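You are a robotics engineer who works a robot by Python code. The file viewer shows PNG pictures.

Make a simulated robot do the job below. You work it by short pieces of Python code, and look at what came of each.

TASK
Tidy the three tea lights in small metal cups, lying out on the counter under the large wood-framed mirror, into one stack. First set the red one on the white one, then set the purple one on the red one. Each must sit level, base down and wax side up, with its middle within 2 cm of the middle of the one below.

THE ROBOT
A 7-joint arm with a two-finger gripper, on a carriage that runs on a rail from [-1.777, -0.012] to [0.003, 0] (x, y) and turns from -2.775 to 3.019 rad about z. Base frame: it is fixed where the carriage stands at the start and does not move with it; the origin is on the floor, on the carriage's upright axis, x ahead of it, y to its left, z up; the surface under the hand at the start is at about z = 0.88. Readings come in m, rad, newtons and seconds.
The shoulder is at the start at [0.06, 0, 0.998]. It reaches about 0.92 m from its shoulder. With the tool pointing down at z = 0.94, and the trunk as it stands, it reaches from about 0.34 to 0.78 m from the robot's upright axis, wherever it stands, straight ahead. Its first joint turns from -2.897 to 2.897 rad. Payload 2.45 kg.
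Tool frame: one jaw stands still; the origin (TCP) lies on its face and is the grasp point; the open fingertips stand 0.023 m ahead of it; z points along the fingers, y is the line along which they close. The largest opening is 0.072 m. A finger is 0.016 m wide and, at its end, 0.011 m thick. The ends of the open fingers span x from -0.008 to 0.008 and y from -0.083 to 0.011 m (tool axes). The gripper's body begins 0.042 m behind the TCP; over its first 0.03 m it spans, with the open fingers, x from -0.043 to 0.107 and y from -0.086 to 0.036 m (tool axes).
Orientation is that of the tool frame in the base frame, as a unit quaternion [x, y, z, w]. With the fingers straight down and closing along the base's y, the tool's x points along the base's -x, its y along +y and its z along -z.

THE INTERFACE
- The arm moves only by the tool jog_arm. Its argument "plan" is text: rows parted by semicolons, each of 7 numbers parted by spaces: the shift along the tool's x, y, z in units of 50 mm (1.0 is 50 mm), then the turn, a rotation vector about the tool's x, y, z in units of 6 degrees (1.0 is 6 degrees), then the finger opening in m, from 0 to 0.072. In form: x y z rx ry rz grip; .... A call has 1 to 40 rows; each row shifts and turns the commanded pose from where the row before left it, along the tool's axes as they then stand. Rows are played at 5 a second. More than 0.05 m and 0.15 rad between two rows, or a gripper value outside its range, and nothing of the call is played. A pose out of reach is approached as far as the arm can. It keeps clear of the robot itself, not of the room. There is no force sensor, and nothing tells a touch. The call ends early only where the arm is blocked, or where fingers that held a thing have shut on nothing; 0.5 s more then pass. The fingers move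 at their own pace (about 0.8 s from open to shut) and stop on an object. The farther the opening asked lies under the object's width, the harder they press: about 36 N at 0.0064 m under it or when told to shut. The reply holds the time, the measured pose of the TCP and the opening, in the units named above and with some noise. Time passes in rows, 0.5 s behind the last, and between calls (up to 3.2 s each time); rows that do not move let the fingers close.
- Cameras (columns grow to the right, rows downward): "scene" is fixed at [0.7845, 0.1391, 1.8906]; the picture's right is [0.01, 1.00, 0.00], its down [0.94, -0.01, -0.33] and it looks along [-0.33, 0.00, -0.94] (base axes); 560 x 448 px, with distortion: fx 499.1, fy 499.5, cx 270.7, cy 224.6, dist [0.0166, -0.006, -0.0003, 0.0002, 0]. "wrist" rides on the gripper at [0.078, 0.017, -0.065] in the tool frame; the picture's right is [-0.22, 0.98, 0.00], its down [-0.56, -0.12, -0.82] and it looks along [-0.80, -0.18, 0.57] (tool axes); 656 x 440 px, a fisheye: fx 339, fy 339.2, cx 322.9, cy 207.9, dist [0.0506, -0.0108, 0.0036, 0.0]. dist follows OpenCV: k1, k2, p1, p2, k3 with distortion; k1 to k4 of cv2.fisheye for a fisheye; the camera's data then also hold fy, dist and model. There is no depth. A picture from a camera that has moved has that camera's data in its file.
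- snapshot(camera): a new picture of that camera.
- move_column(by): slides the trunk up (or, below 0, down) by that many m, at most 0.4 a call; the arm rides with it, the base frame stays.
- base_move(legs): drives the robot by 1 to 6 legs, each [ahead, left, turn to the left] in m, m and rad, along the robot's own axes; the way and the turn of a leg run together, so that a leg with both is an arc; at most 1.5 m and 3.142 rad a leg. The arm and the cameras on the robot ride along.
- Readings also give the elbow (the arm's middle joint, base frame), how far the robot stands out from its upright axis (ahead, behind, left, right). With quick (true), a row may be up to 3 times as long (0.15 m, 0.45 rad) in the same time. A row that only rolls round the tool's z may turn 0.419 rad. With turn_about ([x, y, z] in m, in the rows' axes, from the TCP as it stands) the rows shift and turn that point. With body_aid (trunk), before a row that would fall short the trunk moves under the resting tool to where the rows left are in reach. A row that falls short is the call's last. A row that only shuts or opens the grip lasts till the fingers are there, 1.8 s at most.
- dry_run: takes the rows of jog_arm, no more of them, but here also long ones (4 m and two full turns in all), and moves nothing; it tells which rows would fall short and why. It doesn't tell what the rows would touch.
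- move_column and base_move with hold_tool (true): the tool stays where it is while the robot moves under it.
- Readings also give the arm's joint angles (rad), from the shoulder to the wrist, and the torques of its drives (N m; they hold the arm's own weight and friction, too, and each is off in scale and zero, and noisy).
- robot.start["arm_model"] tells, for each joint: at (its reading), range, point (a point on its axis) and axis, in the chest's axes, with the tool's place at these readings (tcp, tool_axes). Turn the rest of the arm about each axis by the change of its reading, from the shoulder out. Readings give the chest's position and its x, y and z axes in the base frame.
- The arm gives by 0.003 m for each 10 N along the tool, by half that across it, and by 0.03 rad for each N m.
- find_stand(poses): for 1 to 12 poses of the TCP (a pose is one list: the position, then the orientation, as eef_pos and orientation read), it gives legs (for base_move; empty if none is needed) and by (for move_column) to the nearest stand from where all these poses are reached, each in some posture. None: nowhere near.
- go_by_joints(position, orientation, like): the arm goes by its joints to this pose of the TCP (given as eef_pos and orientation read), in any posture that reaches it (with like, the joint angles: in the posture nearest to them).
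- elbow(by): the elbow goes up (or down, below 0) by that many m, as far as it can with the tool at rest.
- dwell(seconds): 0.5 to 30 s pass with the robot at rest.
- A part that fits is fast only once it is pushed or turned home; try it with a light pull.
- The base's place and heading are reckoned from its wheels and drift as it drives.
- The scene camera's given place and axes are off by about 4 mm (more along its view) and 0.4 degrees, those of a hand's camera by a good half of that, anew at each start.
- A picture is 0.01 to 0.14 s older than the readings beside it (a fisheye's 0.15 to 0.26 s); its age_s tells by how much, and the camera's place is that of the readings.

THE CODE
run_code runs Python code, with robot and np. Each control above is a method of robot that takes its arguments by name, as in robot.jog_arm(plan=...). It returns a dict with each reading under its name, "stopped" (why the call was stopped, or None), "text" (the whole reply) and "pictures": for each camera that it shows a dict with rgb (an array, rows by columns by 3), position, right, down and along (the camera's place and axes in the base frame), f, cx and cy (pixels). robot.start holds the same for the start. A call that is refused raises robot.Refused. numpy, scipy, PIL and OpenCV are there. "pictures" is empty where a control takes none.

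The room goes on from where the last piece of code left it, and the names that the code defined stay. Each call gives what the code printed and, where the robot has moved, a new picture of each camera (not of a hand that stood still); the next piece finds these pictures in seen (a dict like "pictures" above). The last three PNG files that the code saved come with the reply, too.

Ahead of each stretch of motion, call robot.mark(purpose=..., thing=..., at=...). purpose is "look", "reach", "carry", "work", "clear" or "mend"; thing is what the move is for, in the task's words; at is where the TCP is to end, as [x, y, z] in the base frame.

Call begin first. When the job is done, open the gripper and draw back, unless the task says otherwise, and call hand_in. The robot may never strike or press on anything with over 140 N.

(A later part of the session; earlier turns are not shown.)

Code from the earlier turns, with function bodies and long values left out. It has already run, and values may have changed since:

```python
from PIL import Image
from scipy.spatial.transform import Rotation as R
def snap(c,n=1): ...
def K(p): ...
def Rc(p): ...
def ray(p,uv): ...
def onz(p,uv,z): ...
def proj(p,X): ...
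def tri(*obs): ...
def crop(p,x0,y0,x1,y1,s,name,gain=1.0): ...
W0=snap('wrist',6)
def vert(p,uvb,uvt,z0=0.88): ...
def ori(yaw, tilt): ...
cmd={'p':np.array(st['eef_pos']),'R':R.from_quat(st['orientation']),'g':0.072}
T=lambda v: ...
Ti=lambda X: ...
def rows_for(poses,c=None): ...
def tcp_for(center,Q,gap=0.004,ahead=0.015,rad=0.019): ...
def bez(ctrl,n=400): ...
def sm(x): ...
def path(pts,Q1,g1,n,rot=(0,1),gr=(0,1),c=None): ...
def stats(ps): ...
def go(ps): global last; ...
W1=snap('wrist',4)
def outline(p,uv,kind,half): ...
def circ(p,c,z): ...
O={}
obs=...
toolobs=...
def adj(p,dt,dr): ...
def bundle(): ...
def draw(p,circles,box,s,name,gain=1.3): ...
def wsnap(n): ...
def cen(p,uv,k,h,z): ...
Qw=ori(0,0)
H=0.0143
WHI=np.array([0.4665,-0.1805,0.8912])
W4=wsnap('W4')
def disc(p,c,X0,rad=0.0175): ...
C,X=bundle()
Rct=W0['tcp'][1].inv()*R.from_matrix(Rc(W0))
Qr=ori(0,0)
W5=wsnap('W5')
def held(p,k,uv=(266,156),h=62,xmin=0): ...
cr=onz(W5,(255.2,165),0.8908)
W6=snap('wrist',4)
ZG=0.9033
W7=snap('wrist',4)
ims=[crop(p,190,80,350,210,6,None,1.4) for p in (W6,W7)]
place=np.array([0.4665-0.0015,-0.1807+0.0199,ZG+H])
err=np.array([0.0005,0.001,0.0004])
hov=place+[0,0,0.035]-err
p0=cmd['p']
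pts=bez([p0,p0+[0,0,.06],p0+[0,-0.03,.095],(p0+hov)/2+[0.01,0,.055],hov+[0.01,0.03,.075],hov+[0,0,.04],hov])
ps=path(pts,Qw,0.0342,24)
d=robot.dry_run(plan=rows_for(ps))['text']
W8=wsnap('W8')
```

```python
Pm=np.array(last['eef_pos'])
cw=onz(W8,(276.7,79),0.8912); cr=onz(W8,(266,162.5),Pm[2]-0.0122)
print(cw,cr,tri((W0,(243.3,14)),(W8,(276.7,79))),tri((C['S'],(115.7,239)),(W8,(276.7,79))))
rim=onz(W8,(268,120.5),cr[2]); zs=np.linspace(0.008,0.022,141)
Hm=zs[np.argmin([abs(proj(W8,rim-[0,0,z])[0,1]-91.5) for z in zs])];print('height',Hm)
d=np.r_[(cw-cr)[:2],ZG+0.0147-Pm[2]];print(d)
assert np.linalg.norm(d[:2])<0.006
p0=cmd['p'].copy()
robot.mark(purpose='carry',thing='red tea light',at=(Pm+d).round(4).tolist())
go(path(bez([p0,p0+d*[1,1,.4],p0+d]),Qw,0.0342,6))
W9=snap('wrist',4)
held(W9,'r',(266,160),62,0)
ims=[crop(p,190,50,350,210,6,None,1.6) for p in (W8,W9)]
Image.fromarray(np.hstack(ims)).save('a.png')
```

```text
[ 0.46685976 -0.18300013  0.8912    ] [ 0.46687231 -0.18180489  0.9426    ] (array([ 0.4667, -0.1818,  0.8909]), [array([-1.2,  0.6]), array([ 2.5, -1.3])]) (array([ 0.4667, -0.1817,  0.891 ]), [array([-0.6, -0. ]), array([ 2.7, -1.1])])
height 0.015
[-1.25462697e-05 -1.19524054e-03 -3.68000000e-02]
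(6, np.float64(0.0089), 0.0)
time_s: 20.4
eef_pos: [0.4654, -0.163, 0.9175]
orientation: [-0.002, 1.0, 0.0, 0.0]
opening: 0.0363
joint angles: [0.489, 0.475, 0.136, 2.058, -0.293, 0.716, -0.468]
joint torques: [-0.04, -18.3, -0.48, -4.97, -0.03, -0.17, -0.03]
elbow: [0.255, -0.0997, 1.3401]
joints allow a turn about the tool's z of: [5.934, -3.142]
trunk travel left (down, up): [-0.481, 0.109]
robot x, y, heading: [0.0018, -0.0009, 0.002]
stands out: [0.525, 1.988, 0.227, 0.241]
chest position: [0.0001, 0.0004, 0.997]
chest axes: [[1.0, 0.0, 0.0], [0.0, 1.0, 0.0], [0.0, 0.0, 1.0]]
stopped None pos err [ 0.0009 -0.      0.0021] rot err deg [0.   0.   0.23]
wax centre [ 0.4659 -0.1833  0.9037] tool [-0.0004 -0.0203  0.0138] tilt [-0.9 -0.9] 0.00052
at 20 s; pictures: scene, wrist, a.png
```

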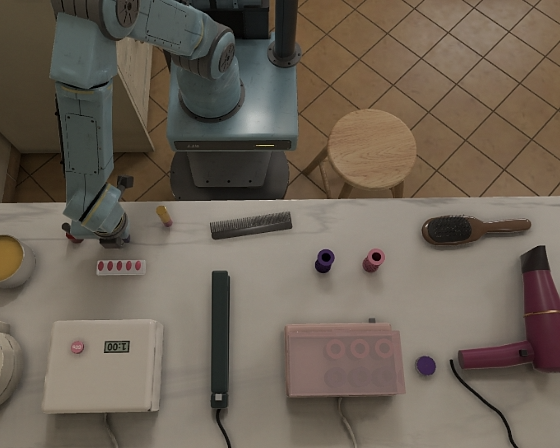

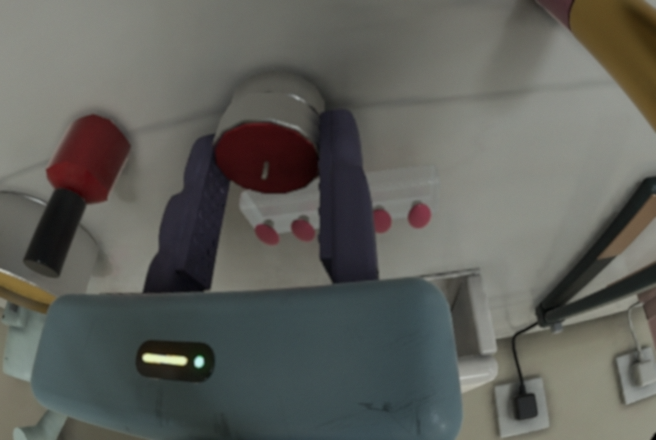

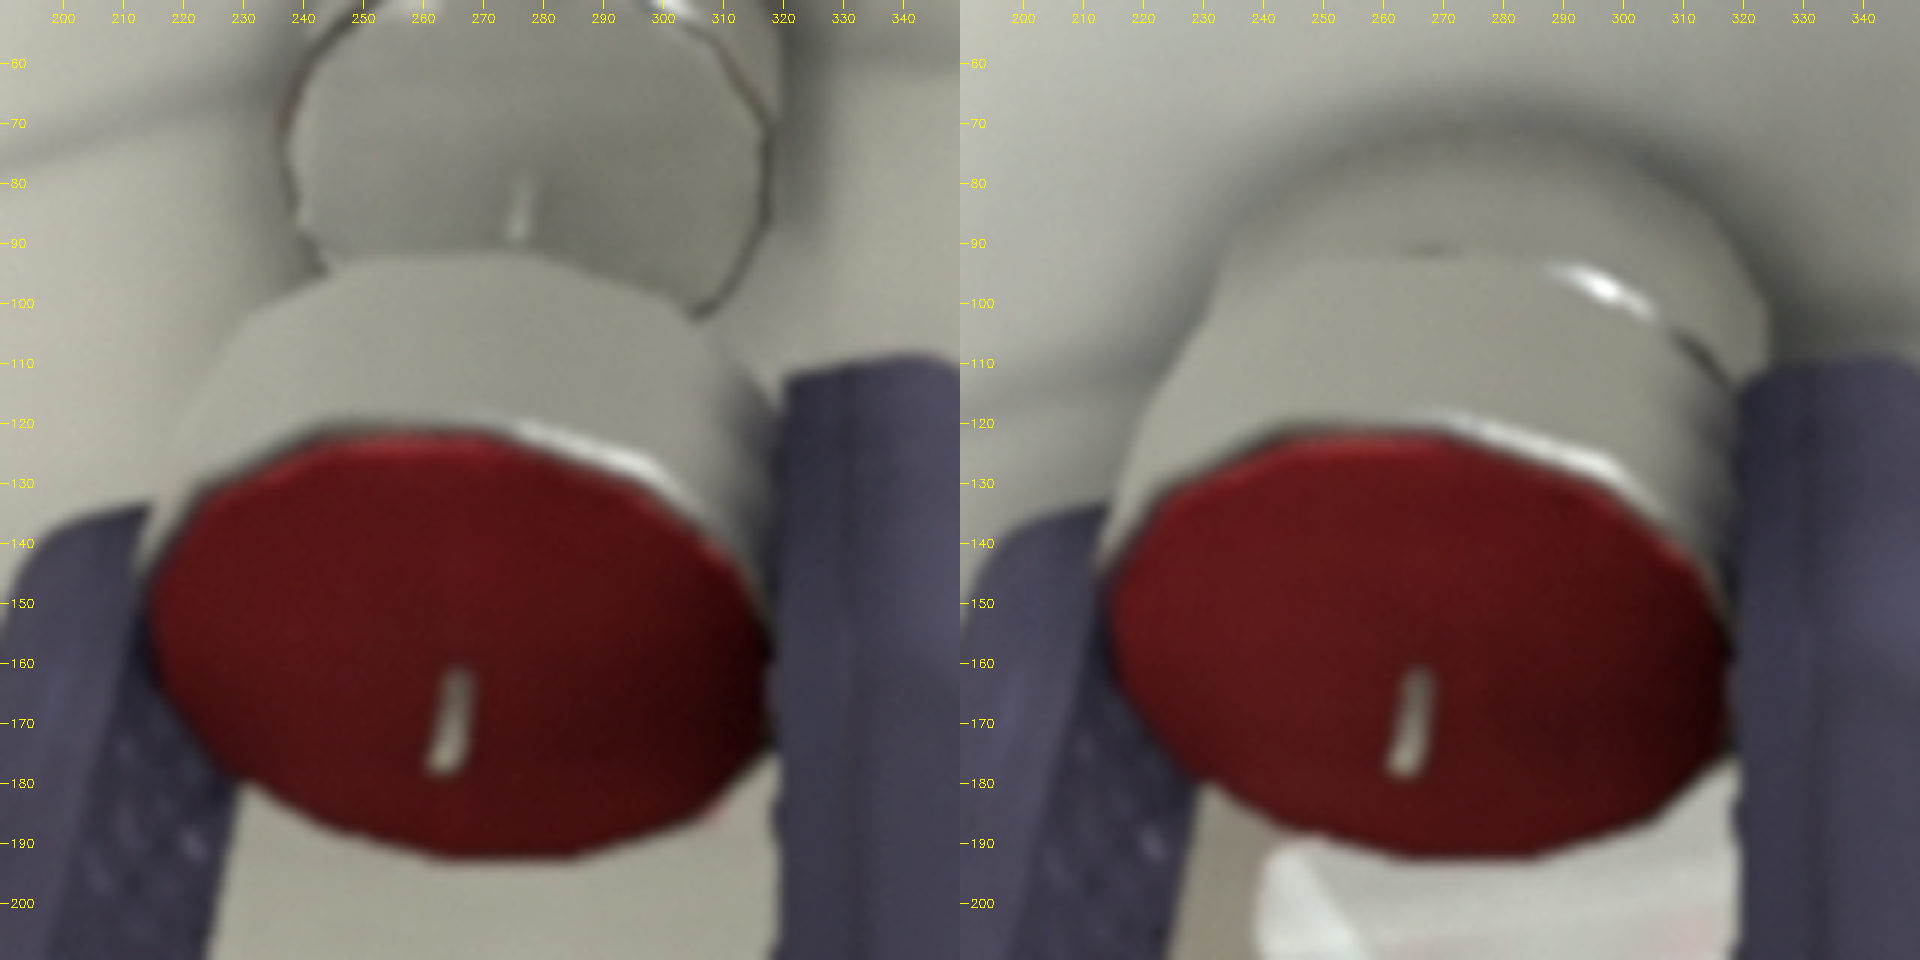

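```python
P9=np.array(last['eef_pos']); 
# body outline in tool axes from the wrist picture
P_,Q_=W0['tcp']
for xf in (0.015,0.018,0.021):
    out=[]
    for uv in [(48,305),(31,375),(450,310),(462,420),(250,290)]:
        o=Q_.inv().apply(W0['position']-P_);dd=Q_.inv().apply(ray(W0,uv));out.append((o+dd*(xf-o[0])/dd[0]).round(3)[1:])
    print(xf,out)
for Wn,uvs in [(W1,[(320.5,284),(327,309.5),(363.5,311.5),(383.5,305)]),(W4,[(272,263),(278,290.5)])]:
    P_,Q_=Wn['tcp']
    print([Q_.inv().apply(onz(C['S'],uv,P_[2]+0.07)-P_).round(3)[:2] for uv in uvs])
print('lid',[onz(C['S'],uv,0.982).round(4)[:2] for uv in [(399,330.3),(405.5,393)]],'base',onz(C['S'],(391,325),0.91).round(4))
print('pur',onz(C['S'],O['pS0'],0.8945),'red',onz(C['S'],O['rS0'],0.8945),'cord',onz(C['S'],(450,360),0.89),'dryer',onz(C['S'],(458,352),0.90))
def boxpts(a,b,n=9):
    g=np.meshgrid(*[np.linspace(a[i],b[i],n) for i in range(3)]);return np.stack(g,-1).reshape(-1,3)
parts={'body':boxpts([-.019,-.080,-.08],[.019,.028,-.042]),'cam':boxpts([.072,0,-.09],[.107,.036,-.05]),'back':boxpts([-.043,-.018,-.09],[0,.018,-.05]),
 'fing':np.r_[boxpts([-.008,-.066,-.042],[.008,-.052,.023]),boxpts([-.008,0,-.042],[.008,.014,.023])],'wrist':np.r_[boxpts([-.036,-.036,-.13],[.036,.036,-.07]),boxpts([-.06,-.06,-.23],[.06,.06,-.13])]}
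obst={'lid':([.670,.175,.88],[.78,.376,.985]),'base':([.645,.17,.88],[.785,.380,.925]),'dryer':([.69,.503,.88],[.735,.65,.918]),'pink':([.502,.334,.88],[.541,.373,.943]),'proll':([.503,.234,.88],[.541,.273,.943]),
 'polish':([.438,-.285,.88],[.474,-.249,.922]),'cap':([.447,-.276,.88],[.465,-.258,.951]),'lip':([.413,-.089,.88],[.435,-.067,.953]),'straight':([.545,.025,.88],[.81,.07,.943]),'brush':([.41,.46,.88],[.49,.7,.92]),'lamp':([.63,-.28,.88],[.81,-.04,.975]),'nails':([.508,-.22,.88],[.545,-.115,.903])}
def clear(P,Q):
    o={}
    for pn,pt in parts.items():
        Wp=P+Q.apply(pt)
        for on,(a,b) in obst.items():
            o[pn+'-'+on]=np.linalg.norm(np.maximum(0,np.maximum(a-Wp,Wp-b)),axis=1).min()
    k=sorted(o,key=o.get)[:2];return [(i,round(float(o[i]),4)) for i in k]
PUR=np.array([0.7245,0.444])
def pur_tcp(yaw,t,gap=0.003,zc=0.8815,c=PUR):
    Q=ori(yaw,t);tr=np.radians(t)
    # pad point x=+0.002 on the cup's axis at mid height; lowest finger corner at zc
    zt=zc+0.023*np.cos(tr)+0.008*np.sin(tr)
    a=(zt-(zc+0.007)-0.002*np.sin(tr))/np.cos(tr)
    return np.r_[c,zc+0.007]-Q.apply([0.002,-0.0182-gap,a]),Q
for yaw in (-5,0,4,8):
    for t in (26,29,32,35):
        P,Q=pur_tcp(yaw,t);w=P-Q.apply([0,0,.1816])
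        P2,_=pur_tcp(yaw,t,0)
        print(yaw,t,P.round(4),'reach',np.linalg.norm(w-[0.06,0,0.997]).round(4),clear(P2,Q),'camz',(P+Q.apply(parts['cam']))[:,2].min().round(3))
S9=snap('scene',5);crop(S9,50,150,190,280,9,'a.png',1.6)
```

```text
0.015 [array([-0.082, -0.045]), array([-0.082, -0.067]), array([ 0.027, -0.048]), array([ 0.027, -0.068]), array([-0.013, -0.041])]
0.018 [array([-0.078, -0.046]), array([-0.077, -0.067]), array([ 0.027, -0.049]), array([ 0.027, -0.068]), array([-0.011, -0.042])]
0.021 [array([-0.073, -0.047]), array([-0.072, -0.067]), array([ 0.026, -0.05 ]), array([ 0.026, -0.068]), array([-0.01 , -0.043])]
[array([ 0.021, -0.078]), array([-0.025, -0.081]), array([-0.045, -0.021]), array([-0.044,  0.016])]
[array([ 0.021, -0.076]), array([-0.026, -0.079])]
lid [array([0.6716, 0.3744]), array([0.7783, 0.3755])] base [0.6523 0.3783 0.91  ]
pur [0.72711601 0.44224974 0.8945    ] red [0.60857716 0.29368971 0.8945    ] cord [0.71743179 0.49167054 0.89      ] dryer [0.70327613 0.50550887 0.9       ]
-5 26 [0.7202 0.4657 0.9057] reach 0.7523 [('body-lid', 0.0071), ('body-base', 0.0118)] camz 0.904
-5 29 [0.7192 0.4657 0.9055] reach 0.7452 [('body-lid', 0.0074), ('body-base', 0.0102)] camz 0.897
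-5 32 [0.7183 0.4658 0.9052] reach 0.7383 [('body-lid', 0.0077), ('body-base', 0.0087)] camz 0.891
-5 35 [0.7173 0.4659 0.9049] reach 0.7316 [('body-base', 0.0075), ('body-lid', 0.008)] camz 0.885
0 26 [0.7183 0.4652 0.9057] reach 0.746 [('body-lid', 0.0062), ('body-base', 0.0103)] camz 0.904
0 29 [0.7174 0.4652 0.9055] reach 0.7383 [('body-lid', 0.0062), ('body-base', 0.0083)] camz 0.897
0 32 [0.7164 0.4652 0.9052] reach 0.7308 [('body-base', 0.0062), ('body-lid', 0.0062)] camz 0.891
0 35 [0.7154 0.4652 0.9049] reach 0.7236 [('body-base', 0.0041), ('body-lid', 0.0062)] camz 0.885
4 26 [0.7169 0.4647 0.9057] reach 0.7413 [('body-lid', 0.0023), ('body-base', 0.0101)] camz 0.904
4 29 [0.7159 0.4647 0.9055] reach 0.7331 [('body-lid', 0.0023), ('body-base', 0.008)] camz 0.897
4 32 [0.7149 0.4646 0.9052] reach 0.7252 [('body-lid', 0.0022), ('body-base', 0.0058)] camz 0.891
4 35 [0.714  0.4645 0.9049] reach 0.7175 [('body-lid', 0.0022), ('body-base', 0.0034)] camz 0.885
8 26 [0.7155 0.4641 0.9057] reach 0.7368 [('body-lid', 0.0), ('body-base', 0.0101)] camz 0.904
8 29 [0.7145 0.464  0.9055] reach 0.7283 [('body-lid', 0.0), ('body-base', 0.008)] camz 0.897
8 32 [0.7135 0.4639 0.9052] reach 0.72 [('body-lid', 0.0), ('body-base', 0.0058)] camz 0.891
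8 35 [0.7126 0.4637 0.9049] reach 0.712 [('body-lid', 0.0), ('body-base', 0.0034)] camz 0.885
at 20 s; pictures: a.png
```

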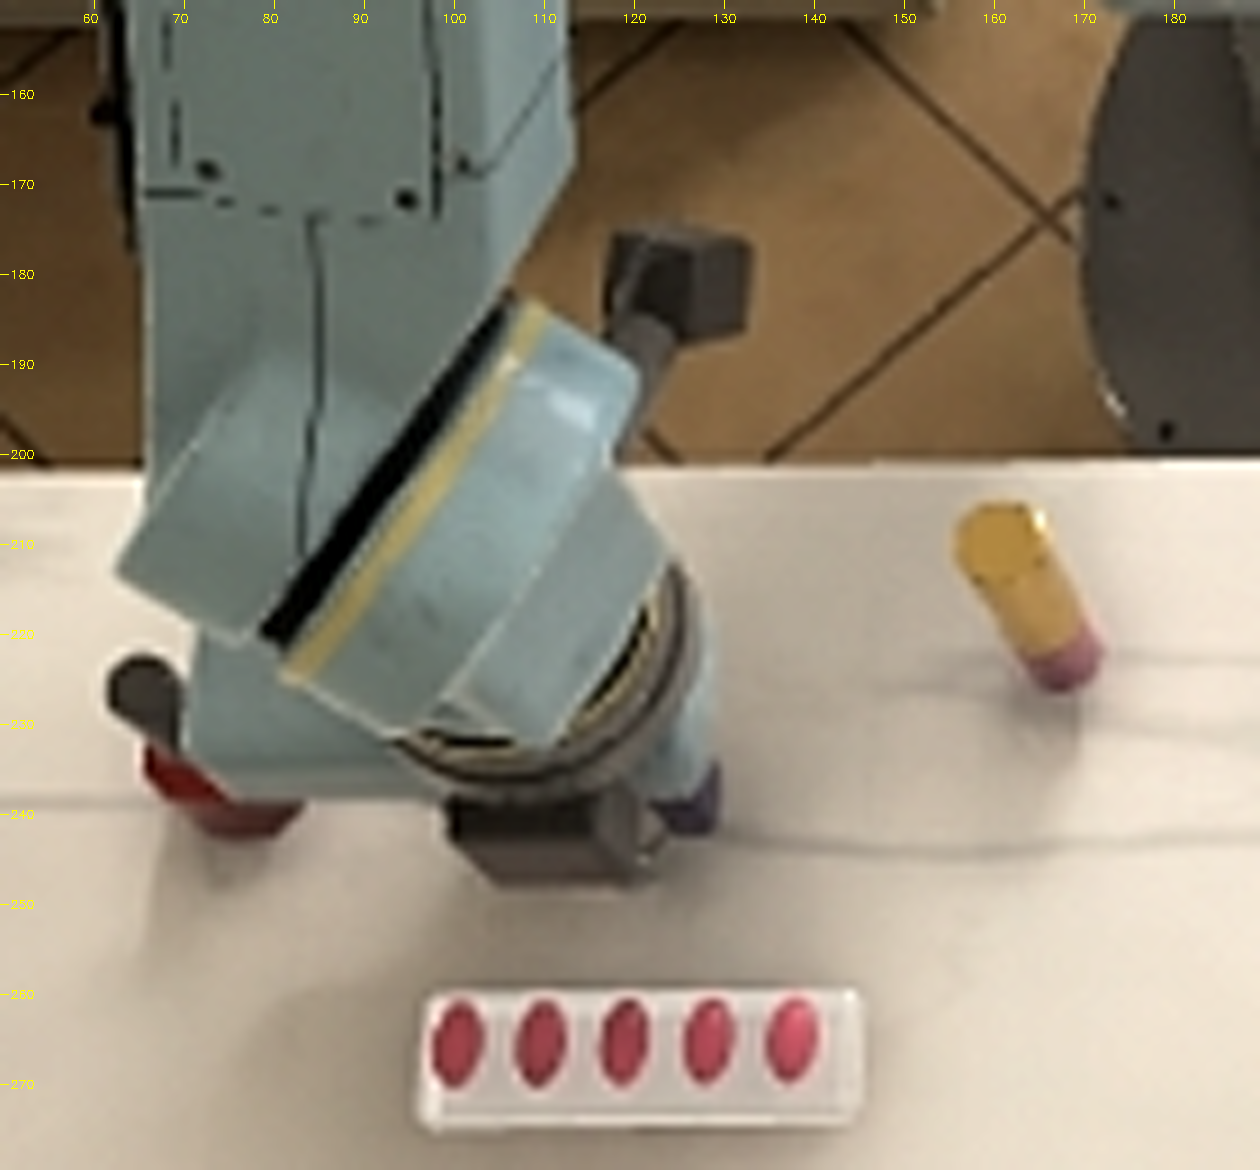

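```python
Rw=Rct.as_matrix()
parts['cam']=np.array([.078,.017,-.065])+boxpts([-.014,-.014,-.028],[.014,.014,.003])@Rw.T
print(parts['cam'].min(0),parts['cam'].max(0))
obst['base']=([.645,.17,.88],[.785,.380,.915])
Pp,Qp=pur_tcp(0,35,gap=0.004)
p0=cmd['p'].copy()
up=p0+[0,0.004,0.03]
hovp=Pp+[-0.025,0.005,0.045]-np.array([0.0005,0.001,0])
seg1=bez([p0,p0+[0,0.004,0.001],p0+[0,0.004,0.008],up],60)
seg2=bez([up,up+[0,0,.05],up+[0.01,0.04,.085],[0.55,0.2,1.04],[0.62,0.46,1.06],hovp+[-.025,0.012,.06],hovp])
ps=path(np.r_[seg1,seg2[1:]],Qp,0.054,26,rot=(0.1,0.85),c=dict(cmd,g=0.054))
for P,Q,g in ps: print(P.round(3),clear(P,Q))
print(stats(ps))
Qw2=ori(0,35)
Pw2,_=pur_tcp(0,35,gap=0,zc=0.8815+0.029,c=np.array([0.465,-0.181]))
print(Pp,clear(Pp,Qp),Pw2,clear(Pw2,Qw2),(Pp+Qp.apply(parts['cam']))[:,2].min())
print(robot.dry_run(plan=rows_for(ps+[(Pp,Qp,.054),(Pp+[.005,0,0],Qp,.054),(hovp,Qp,.054),(np.array([.62,.43,1.02]),Qp,.054),(Pw2+[0,0,.09],Qw2,.054),(Pw2,Qw2,.054),(Pw2+[-0.01,0,.13],Qw2,.054)]))['text'])
psP=ps
```

```text
[ 0.06472601  0.00107598 -0.09254862] [ 0.11126348  0.03738535 -0.05178724]
[ 0.464 -0.161  0.918] [('body-cap', 0.0194), ('fing-polish', 0.0224)]
[ 0.464 -0.159  0.927] [('fing-polish', 0.0238), ('body-cap', 0.0261)]
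[ 0.464 -0.159  0.943] [('fing-polish', 0.024), ('fing-cap', 0.033)]
[ 0.465 -0.156  0.963] [('fing-polish', 0.0327), ('fing-cap', 0.0363)]
[ 0.469 -0.139  0.981] [('fing-lip', 0.0449), ('fing-cap', 0.0536)]
[ 0.476 -0.113  0.994] [('fing-lip', 0.0388), ('fing-nails', 0.0724)]
[ 0.484 -0.082  1.004] [('fing-lip', 0.0493), ('fing-nails', 0.0795)]
[ 0.492 -0.047  1.011] [('fing-lip', 0.0619), ('fing-straight', 0.0855)]
[ 0.502 -0.009  1.017] [('fing-straight', 0.0649), ('fing-lip', 0.0731)]
[0.512 0.031 1.022] [('fing-straight', 0.0615), ('fing-lip', 0.0911)]
[0.523 0.072 1.026] [('fing-straight', 0.063), ('fing-lamp', 0.1095)]
[0.535 0.115 1.029] [('fing-straight', 0.0633), ('fing-proll', 0.1222)]
[0.547 0.158 1.032] [('fing-straight', 0.068), ('fing-proll', 0.0898)]
[0.559 0.201 1.033] [('fing-proll', 0.0715), ('fing-straight', 0.0923)]
[0.572 0.243 1.034] [('fing-proll', 0.0747), ('fing-lid', 0.0868)]
[0.585 0.284 1.033] [('fing-lid', 0.0742), ('fing-proll', 0.082)]
[0.598 0.323 1.031] [('fing-lid', 0.0615), ('cam-pink', 0.0862)]
[0.611 0.36  1.028] [('fing-lid', 0.0485), ('cam-pink', 0.0797)]
[0.625 0.394 1.023] [('fing-lid', 0.0348), ('cam-pink', 0.0775)]
[0.639 0.424 1.016] [('fing-lid', 0.0202), ('fing-base', 0.0773)]
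[0.653 0.448 1.005] [('fing-lid', 0.0068), ('fing-base', 0.0669)]
[0.666 0.464 0.991] [('fing-lid', 0.0222), ('body-lid', 0.0501)]
[0.677 0.471 0.975] [('fing-lid', 0.0292), ('body-lid', 0.0336)]
[0.685 0.472 0.962] [('body-lid', 0.0216), ('fing-dryer', 0.0265)]
[0.689 0.471 0.953] [('body-lid', 0.0157), ('fing-dryer', 0.0216)]
[0.69 0.47 0.95] [('body-lid', 0.0144), ('fing-dryer', 0.0206)]
(26, np.float64(0.0447), 0.07)
[0.71543776 0.4662     0.90492911] [('body-lid', 0.0102), ('body-base', 0.0148)] [ 0.45593776 -0.1628      0.93392911] [('fing-polish', 0.0202), ('body-cap', 0.0276)] 0.897787457128307
every row is in reach
at 20 s; pictures: scene, wrist
```

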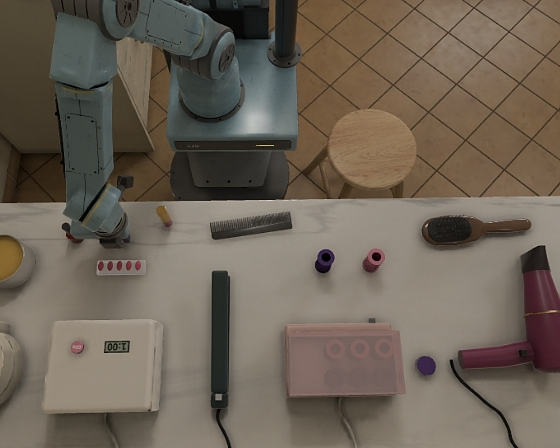

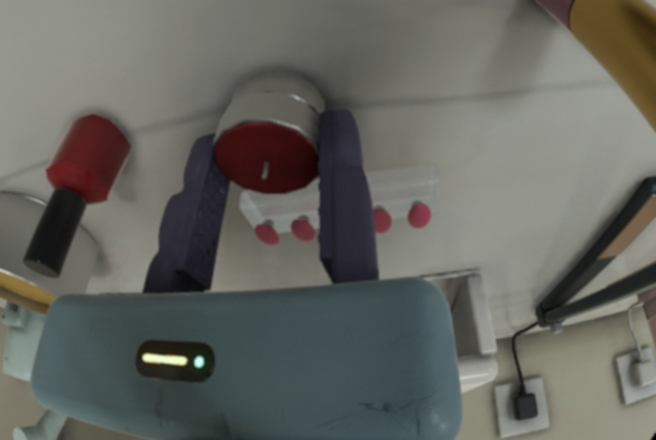

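```python
p0=cmd['p'].copy()
up=p0+[0,0.004,0.028]
rel=[(p0,Qw,0.054),(p0+[0,0.003,0.001],Qw,0.054),(p0+[0,0.004,0.006],Qw,0.054),(p0+[0,0.004,0.016],Qw,0.054),(up,Qw,0.054)]
seg2=bez([up,up+[0,0,.05],up+[0.01,0.04,.085],[0.545,0.2,1.04],[0.57,0.49,1.06],hovp+[-.05,0.025,.07],hovp])
ps=path(seg2,Qp,0.054,26,rot=(0.05,0.85),c=dict(cmd,g=0.054))
cl=[clear(P,Q)[0] for P,Q,g in ps];print(cl)
assert min(c[1] for c in cl)>0.013
d=robot.dry_run(plan=rows_for(rel+ps))['text'];print(d);assert 'every row' in d
robot.mark(purpose='clear',thing='red tea light',at=up.round(4).tolist())
r=go(rel)
W10=snap('wrist',3); crop(W10,160,20,400,220,5,'a.png',1.4)
v=held(W10,'r',(268,105),56,0)
assert r['stopped'] is None and r['opening']>0.05 and np.linalg.norm(v[:2]-cw[:2])<0.008
robot.mark(purpose='reach',thing='purple tea light',at=Pp.round(4).tolist())
go(ps)
W11=wsnap('W11');S11=snap('scene',5)
crop(S11,350,280,490,400,8,'b.png',1.4)
crop(W11,0,0,500,320,3,'c.png',1.3)
```

```text
[('fing-polish', 0.0241), ('fing-polish', 0.0279), ('fing-polish', 0.0408), ('fing-lip', 0.042), ('fing-lip', 0.037), ('fing-lip', 0.0454), ('fing-lip', 0.0569), ('fing-lip', 0.065), ('fing-straight', 0.0636), ('fing-straight', 0.064), ('fing-straight', 0.0655), ('fing-straight', 0.0664), ('fing-proll', 0.0735), ('fing-proll', 0.0675), ('fing-proll', 0.0705), ('fing-proll', 0.0745), ('fing-lid', 0.0781), ('fing-lid', 0.065), ('fing-lid', 0.0499), ('fing-lid', 0.0324), ('fing-lid', 0.0282), ('fing-lid', 0.0344), ('fing-lid', 0.0343), ('body-lid', 0.0226), ('body-lid', 0.0159), ('body-lid', 0.0144)]
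every row is in reach
(5, np.float64(0.012), 0.0)
time_s: 22.3
eef_pos: [0.464, -0.1578, 0.9439]
orientation: [-0.002, 1.0, 0.0, 0.0]
opening: 0.0534
joint angles: [0.487, 0.421, 0.145, 2.042, -0.3, 0.798, -0.494]
joint torques: [0.45, -17.05, -0.21, -5.55, 0.01, -0.1, -0.04]
elbow: [0.2396, -0.0916, 1.3533]
joints allow a turn about the tool's z of: [5.934, -3.142]
trunk travel left (down, up): [-0.481, 0.109]
robot x, y, heading: [0.0018, -0.0009, 0.002]
stands out: [0.524, 1.988, 0.227, 0.236]
chest position: [0.0001, 0.0003, 0.997]
chest axes: [[1.0, 0.0, 0.0], [0.0, 1.0, 0.0001], [0.0, -0.0001, 1.0]]
stopped None pos err [-0.0005  0.0012  0.0005] rot err deg [0.   0.   0.23]
wax centre [ 0.4625 -0.1818  0.9069] tool [ 0.0016 -0.024   0.037 ] tilt [0.2 0.1] 0.00016
(26, np.float64(0.0441), 0.066)
time_s: 27.9
eef_pos: [0.6887, 0.4688, 0.9496]
orientation: [-0.002, 0.954, -0.002, 0.301]
opening: 0.0534
joint angles: [-0.712, 1.117, 0.056, 0.705, -0.855, 1.072, 0.689]
joint torques: [0.14, -30.25, -1.37, -7.92, -0.51, -0.53, -0.07]
elbow: [0.3497, 0.2512, 1.1457]
joints allow a turn about the tool's z of: [2.443, -3.665]
trunk travel left (down, up): [-0.481, 0.109]
robot x, y, heading: [0.0018, -0.0009, 0.002]
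stands out: [0.71, 1.988, 0.535, 0.218]
chest position: [0.0012, -0.0002, 0.9988]
chest axes: [[1.0, 0.0, -0.0001], [0.0, 1.0, 0.0], [0.0001, 0.0, 1.0]]
stopped None pos err [-0.0012 -0.0014 -0.0003] rot err deg [-0.29 -0.02  0.15]
at 28 s; pictures: scene, wrist, a.png, b.png, c.png
```

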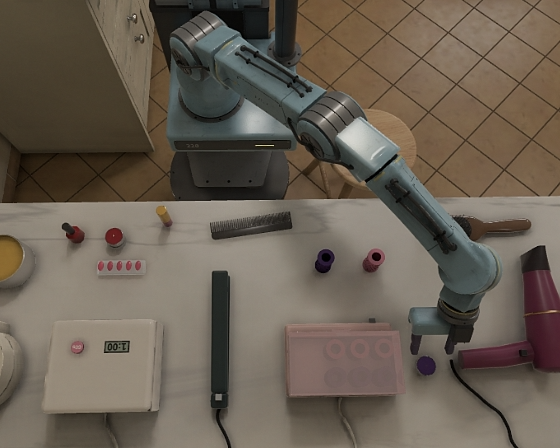

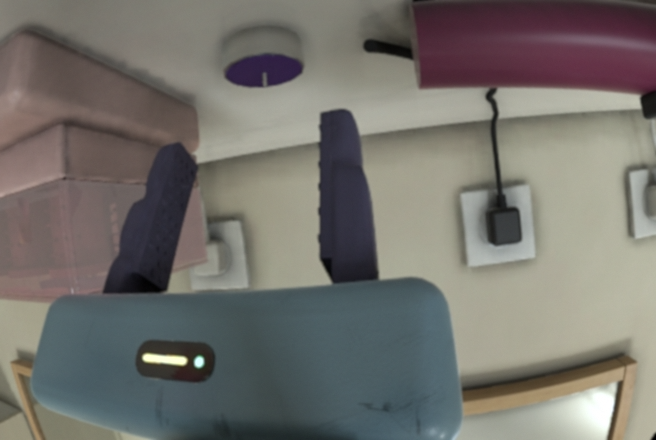

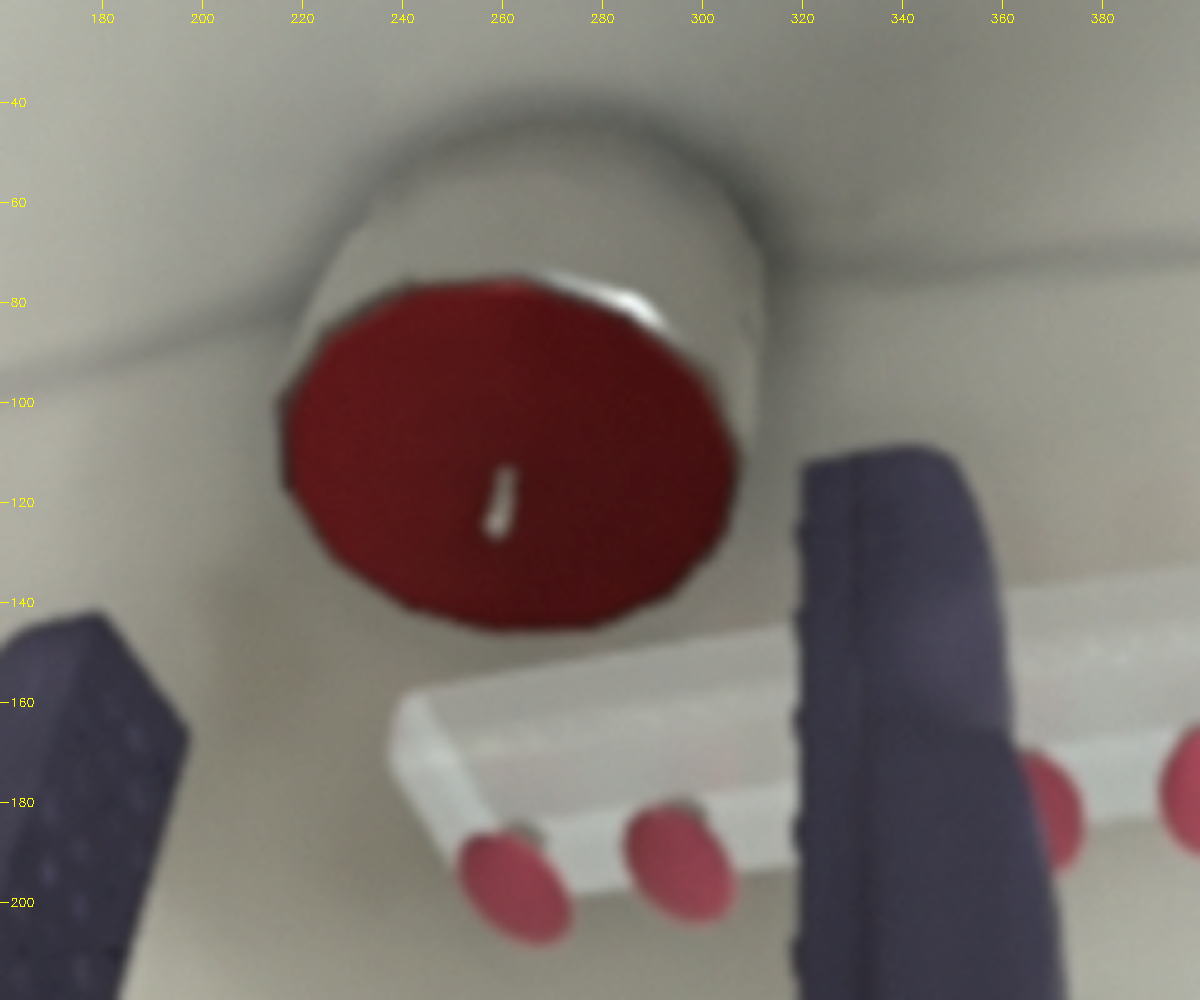

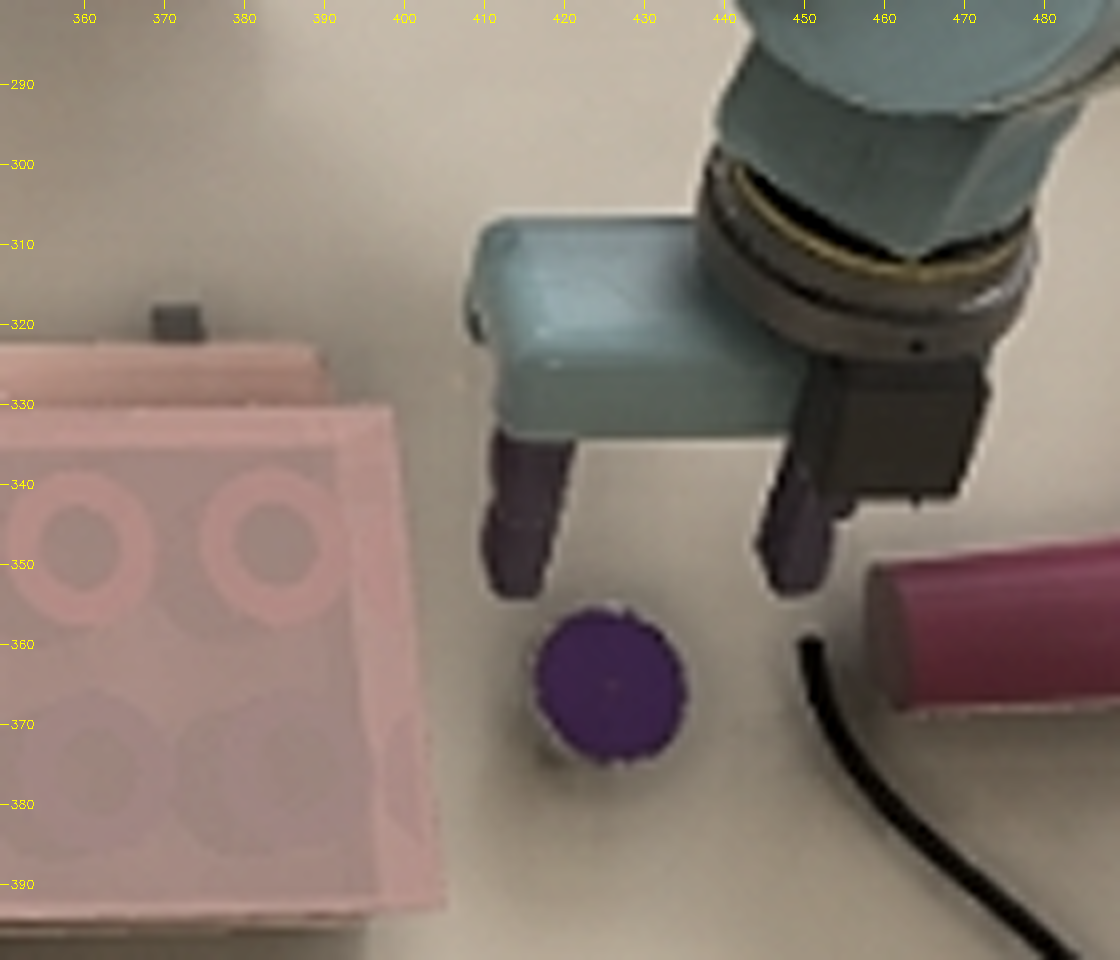

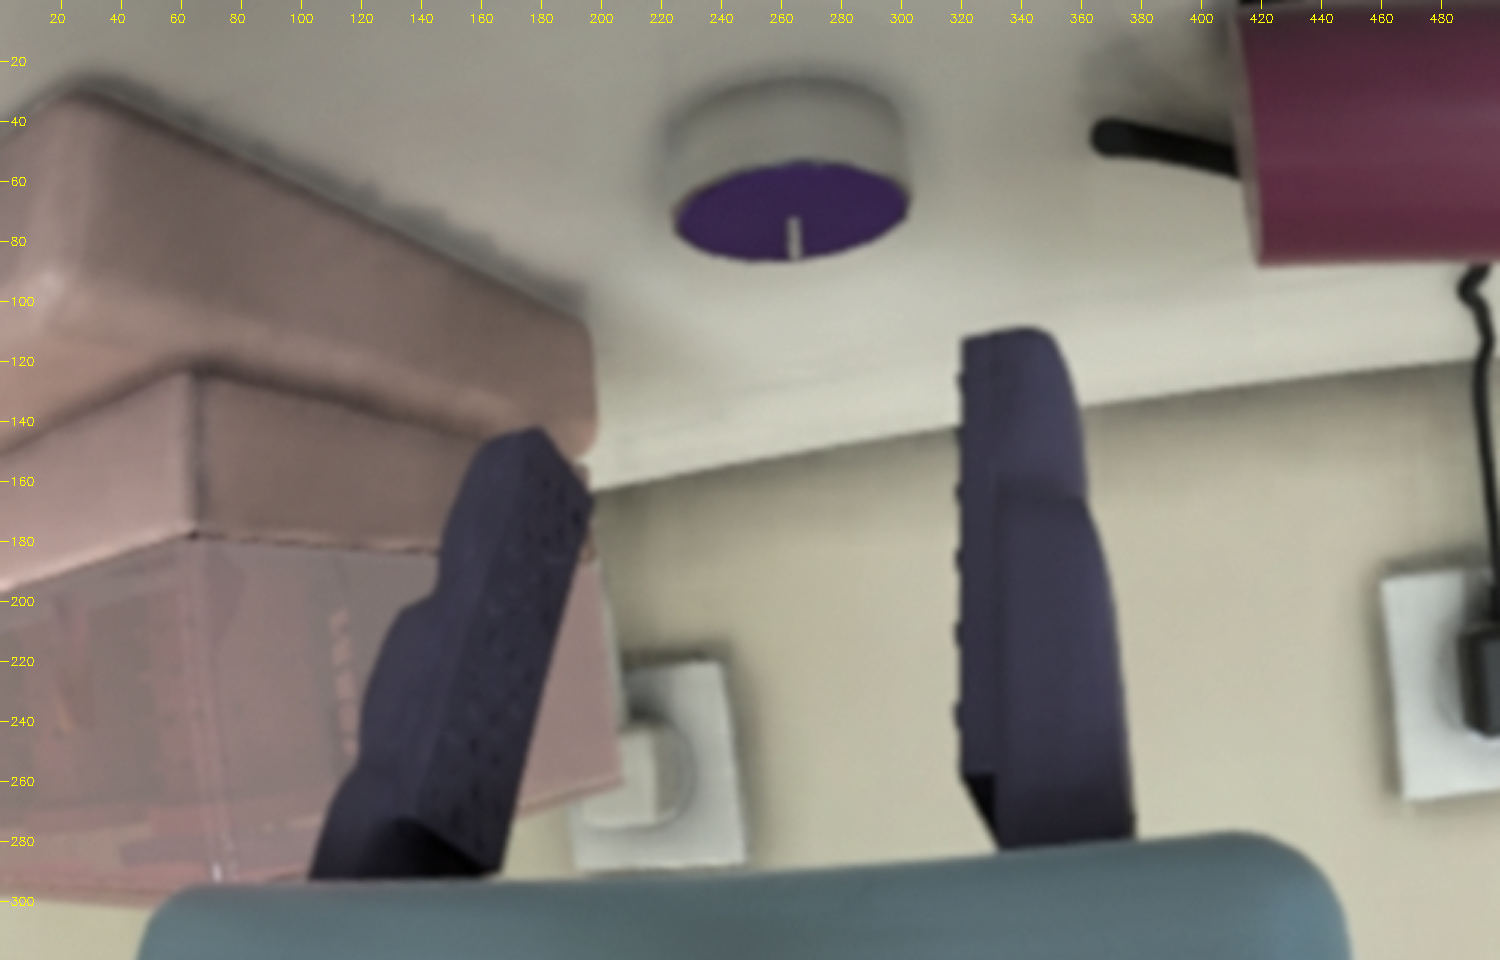

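```python
obs['pur']['W11']=cen(W11,(263,70),'p',48,0.892)
obs['whi']['W8']=(276.7,79)
obs['lidNR']={'S':(398.5,330.3),'W11':(73,300)}
del obs['lidNR']
toolobs+= [('S','W11',[-.008,0,.023],(445.7,354),.7),('S','W11',[-.008,-.0534,.023],(417,354.4),.7)]
C,X=bundle()
P11,Q11=W11['tcp']
print([proj(C['S'],P11+Q11.apply(v)).round(1) for v in ([-.008,0,.023],[-.008,-.0534,.023],[.008,0,.023],[-.018,-.078,-.042])])
for z in (0.891,0.893,0.8945): print(z,onz(W11,obs['pur']['W11'],z).round(4),onz(C['S'],O['pS0'],z).round(4))
held(W11,'p',(263,70),48)
print('lid corner',onz(C['W11'],(64,178),0.942).round(4), [ (C['W11']['position']+ray(C['W11'],uv)*(0.671-C['W11']['position'][0])/ray(C['W11'],uv)[0]).round(4) for uv in [(64,178),(65,123),(72,290)]])
print('stack',circ(C['S'],outline(S11,(114,237),'r',13),0.906),X['whi'])
draw(C['W11'],[(X['pur'],.018,(0,255,0)),(X['pur']-[0,0,.0145],.018,(0,255,255))],(200,0,340,120),9,'a.png')
crop(S11,80,205,150,275,14,'b.png',1.4)
```

```text
circ [0.7327 0.4415 0.0179] 0.00369
cost 13.019468789928792 [ 0.28  0.33  0.65  0.4  -0.63  0.24  0.67  0.55 -0.06  0.19 -0.69  0.11]
red [0.6074 0.2946 0.8914] [0.0008 0.0005 0.001 ]
pur [0.726  0.4437 0.8931] [0.0008 0.0006 0.0008]
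whi [ 0.4666 -0.1816  0.8902] [0.0011 0.0009 0.0019]
led [0.6461 0.2999 0.8942] [0.0013 0.0006 0.0012]
btn [ 0.6956 -0.2048  0.9717] [0.0014 0.0011 0.002 ]
NL [0.672  0.1749 0.98  ] [0.001  0.001  0.0017]
FL [0.7782 0.1757 0.9813] [0.0011 0.0011 0.002 ]
pol [ 0.4563 -0.2675  0.9454] [0.0012 0.0017 0.0026]
sw [0.6354 0.3446 0.8993] [0.0011 0.0007 0.0014]
n0 [ 0.5258 -0.2048  0.8976] [0.0014 0.0013 0.0026]
n1 [ 0.5256 -0.167   0.8969] [0.0013 0.0012 0.0025]
n2 [ 0.5253 -0.1287  0.8975] [0.0013 0.001  0.0024]
[array([[445.1, 354. ]]), array([[416.5, 354.1]]), array([[442.6, 347.2]]), array([[410.3, 334.5]])]
0.891 [0.7348 0.4408 0.891 ] [0.7258 0.444  0.891 ]
0.893 [0.7306 0.4422 0.893 ] [0.7259 0.4434 0.893 ]
0.8945 [0.7274 0.4432 0.8945] [0.726  0.4429 0.8945]
wax centre [0.594  0.4859 0.9773] tool [ 0.0616  0.0172 -0.077 ] tilt [-155.2   30.9] 0.0
lid corner [0.6494 0.4067 0.942 ] [array([0.671 , 0.3787, 0.936 ]), array([0.671 , 0.3799, 0.9153]), array([0.671 , 0.3759, 0.9772])]
stack (array([ 0.46424134, -0.18185961,  0.0170809 ]), np.float64(0.0001436885678405553)) [ 0.46657817 -0.18156323  0.89017177]
at 28 s; pictures: a.png, b.png
```

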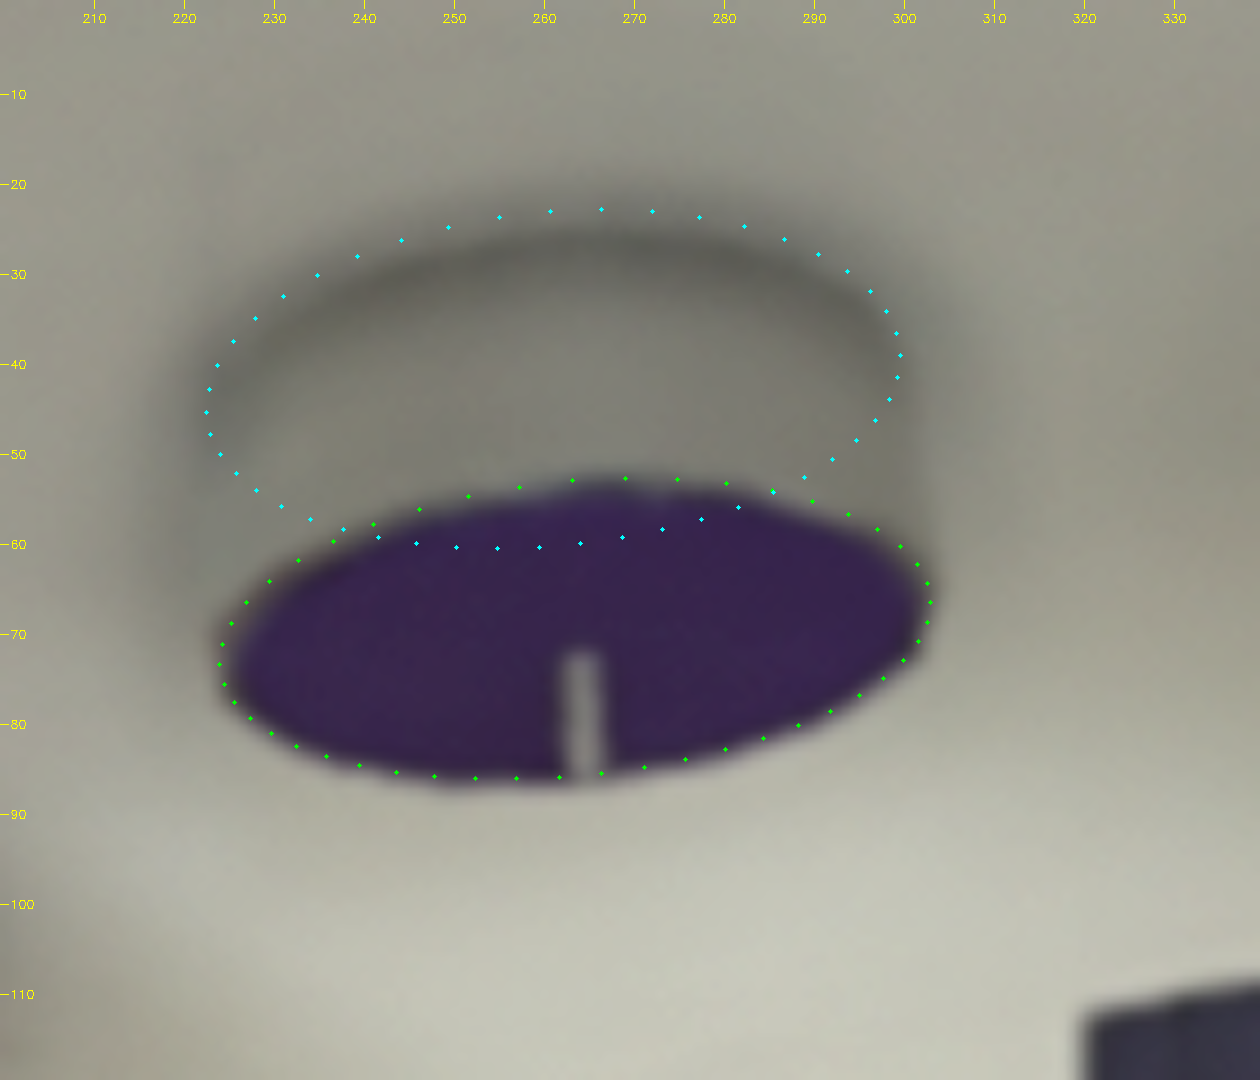

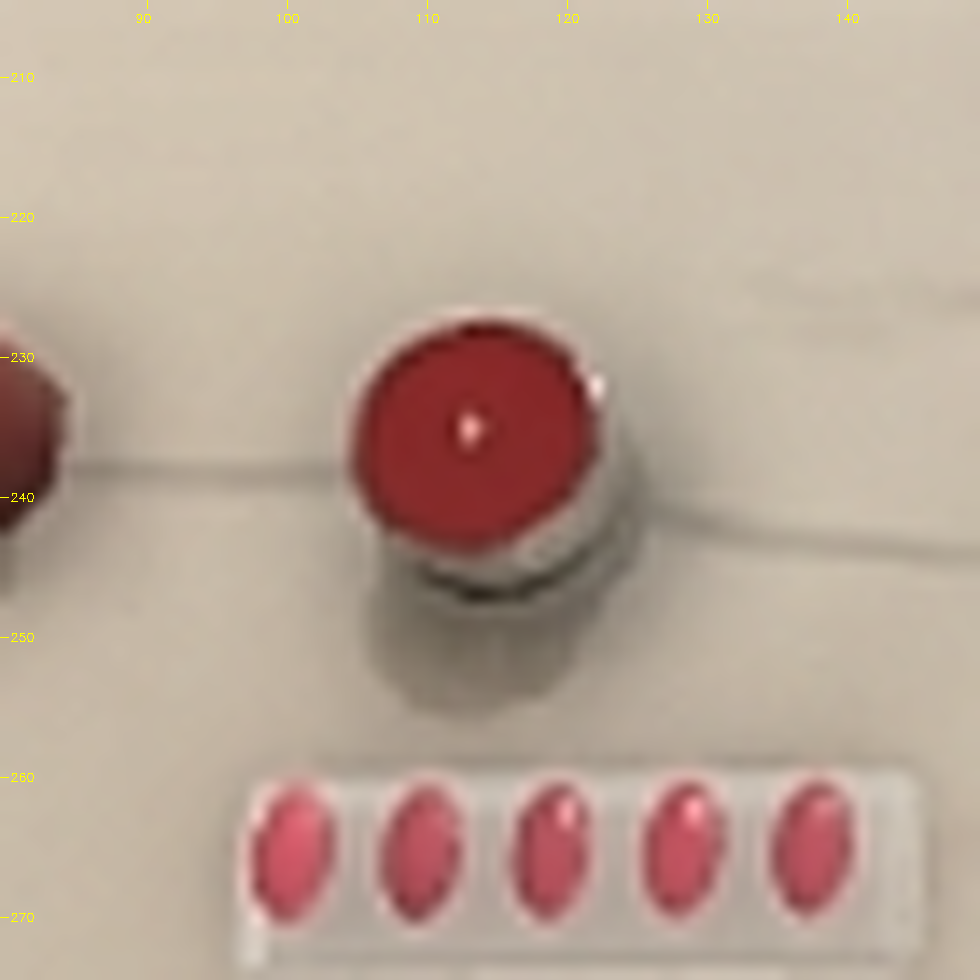

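```python
Pp,Qp=pur_tcp(0,35,gap=0.0035,zc=0.882,c=np.array([0.7258,0.4436]))
d=Pp-np.array(last['eef_pos']);print(Pp,d)
p0=cmd['p'].copy()
ps=path(bez([p0,p0+d*[.55,.3,.5],p0+d]),Qp,0.054,7)
t=robot.dry_run(plan=rows_for(ps))['text'];print(t);assert 'every row' in t
robot.mark(purpose='reach',thing='purple tea light',at=Pp.round(4).tolist())
go(ps)
W12=snap('wrist',4);S12=snap('scene',5)
crop(S12,380,310,480,390,12,'b.png',1.5)
crop(W12,120,50,400,260,5,'a.png',1.4)
```

```text
[0.71673776 0.4653     0.90542911] [ 0.02803776 -0.0035     -0.04417089]
every row is in reach
(7, np.float64(0.0112), 0.0)
time_s: 29.6
eef_pos: [0.7173, 0.466, 0.9032]
orientation: [-0.002, 0.954, -0.002, 0.301]
opening: 0.0534
joint angles: [-0.688, 1.269, 0.059, 0.508, -0.843, 1.101, 0.62]
joint torques: [0.19, -32.01, -1.62, -8.32, -0.51, -0.59, -0.09]
elbow: [0.365, 0.2554, 1.0802]
joints allow a turn about the tool's z of: [2.443, -3.665]
trunk travel left (down, up): [-0.481, 0.109]
robot x, y, heading: [0.0018, -0.0009, 0.002]
stands out: [0.738, 1.988, 0.531, 0.218]
chest position: [0.0012, -0.0002, 0.9988]
chest axes: [[1.0, 0.0, -0.0001], [0.0, 1.0, -0.0001], [0.0001, 0.0001, 1.0]]
stopped None pos err [-0.0007 -0.0007 -0.0026] rot err deg [-0.29 -0.02  0.15]
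at 30 s; pictures: scene, wrist, b.png, a.png
```

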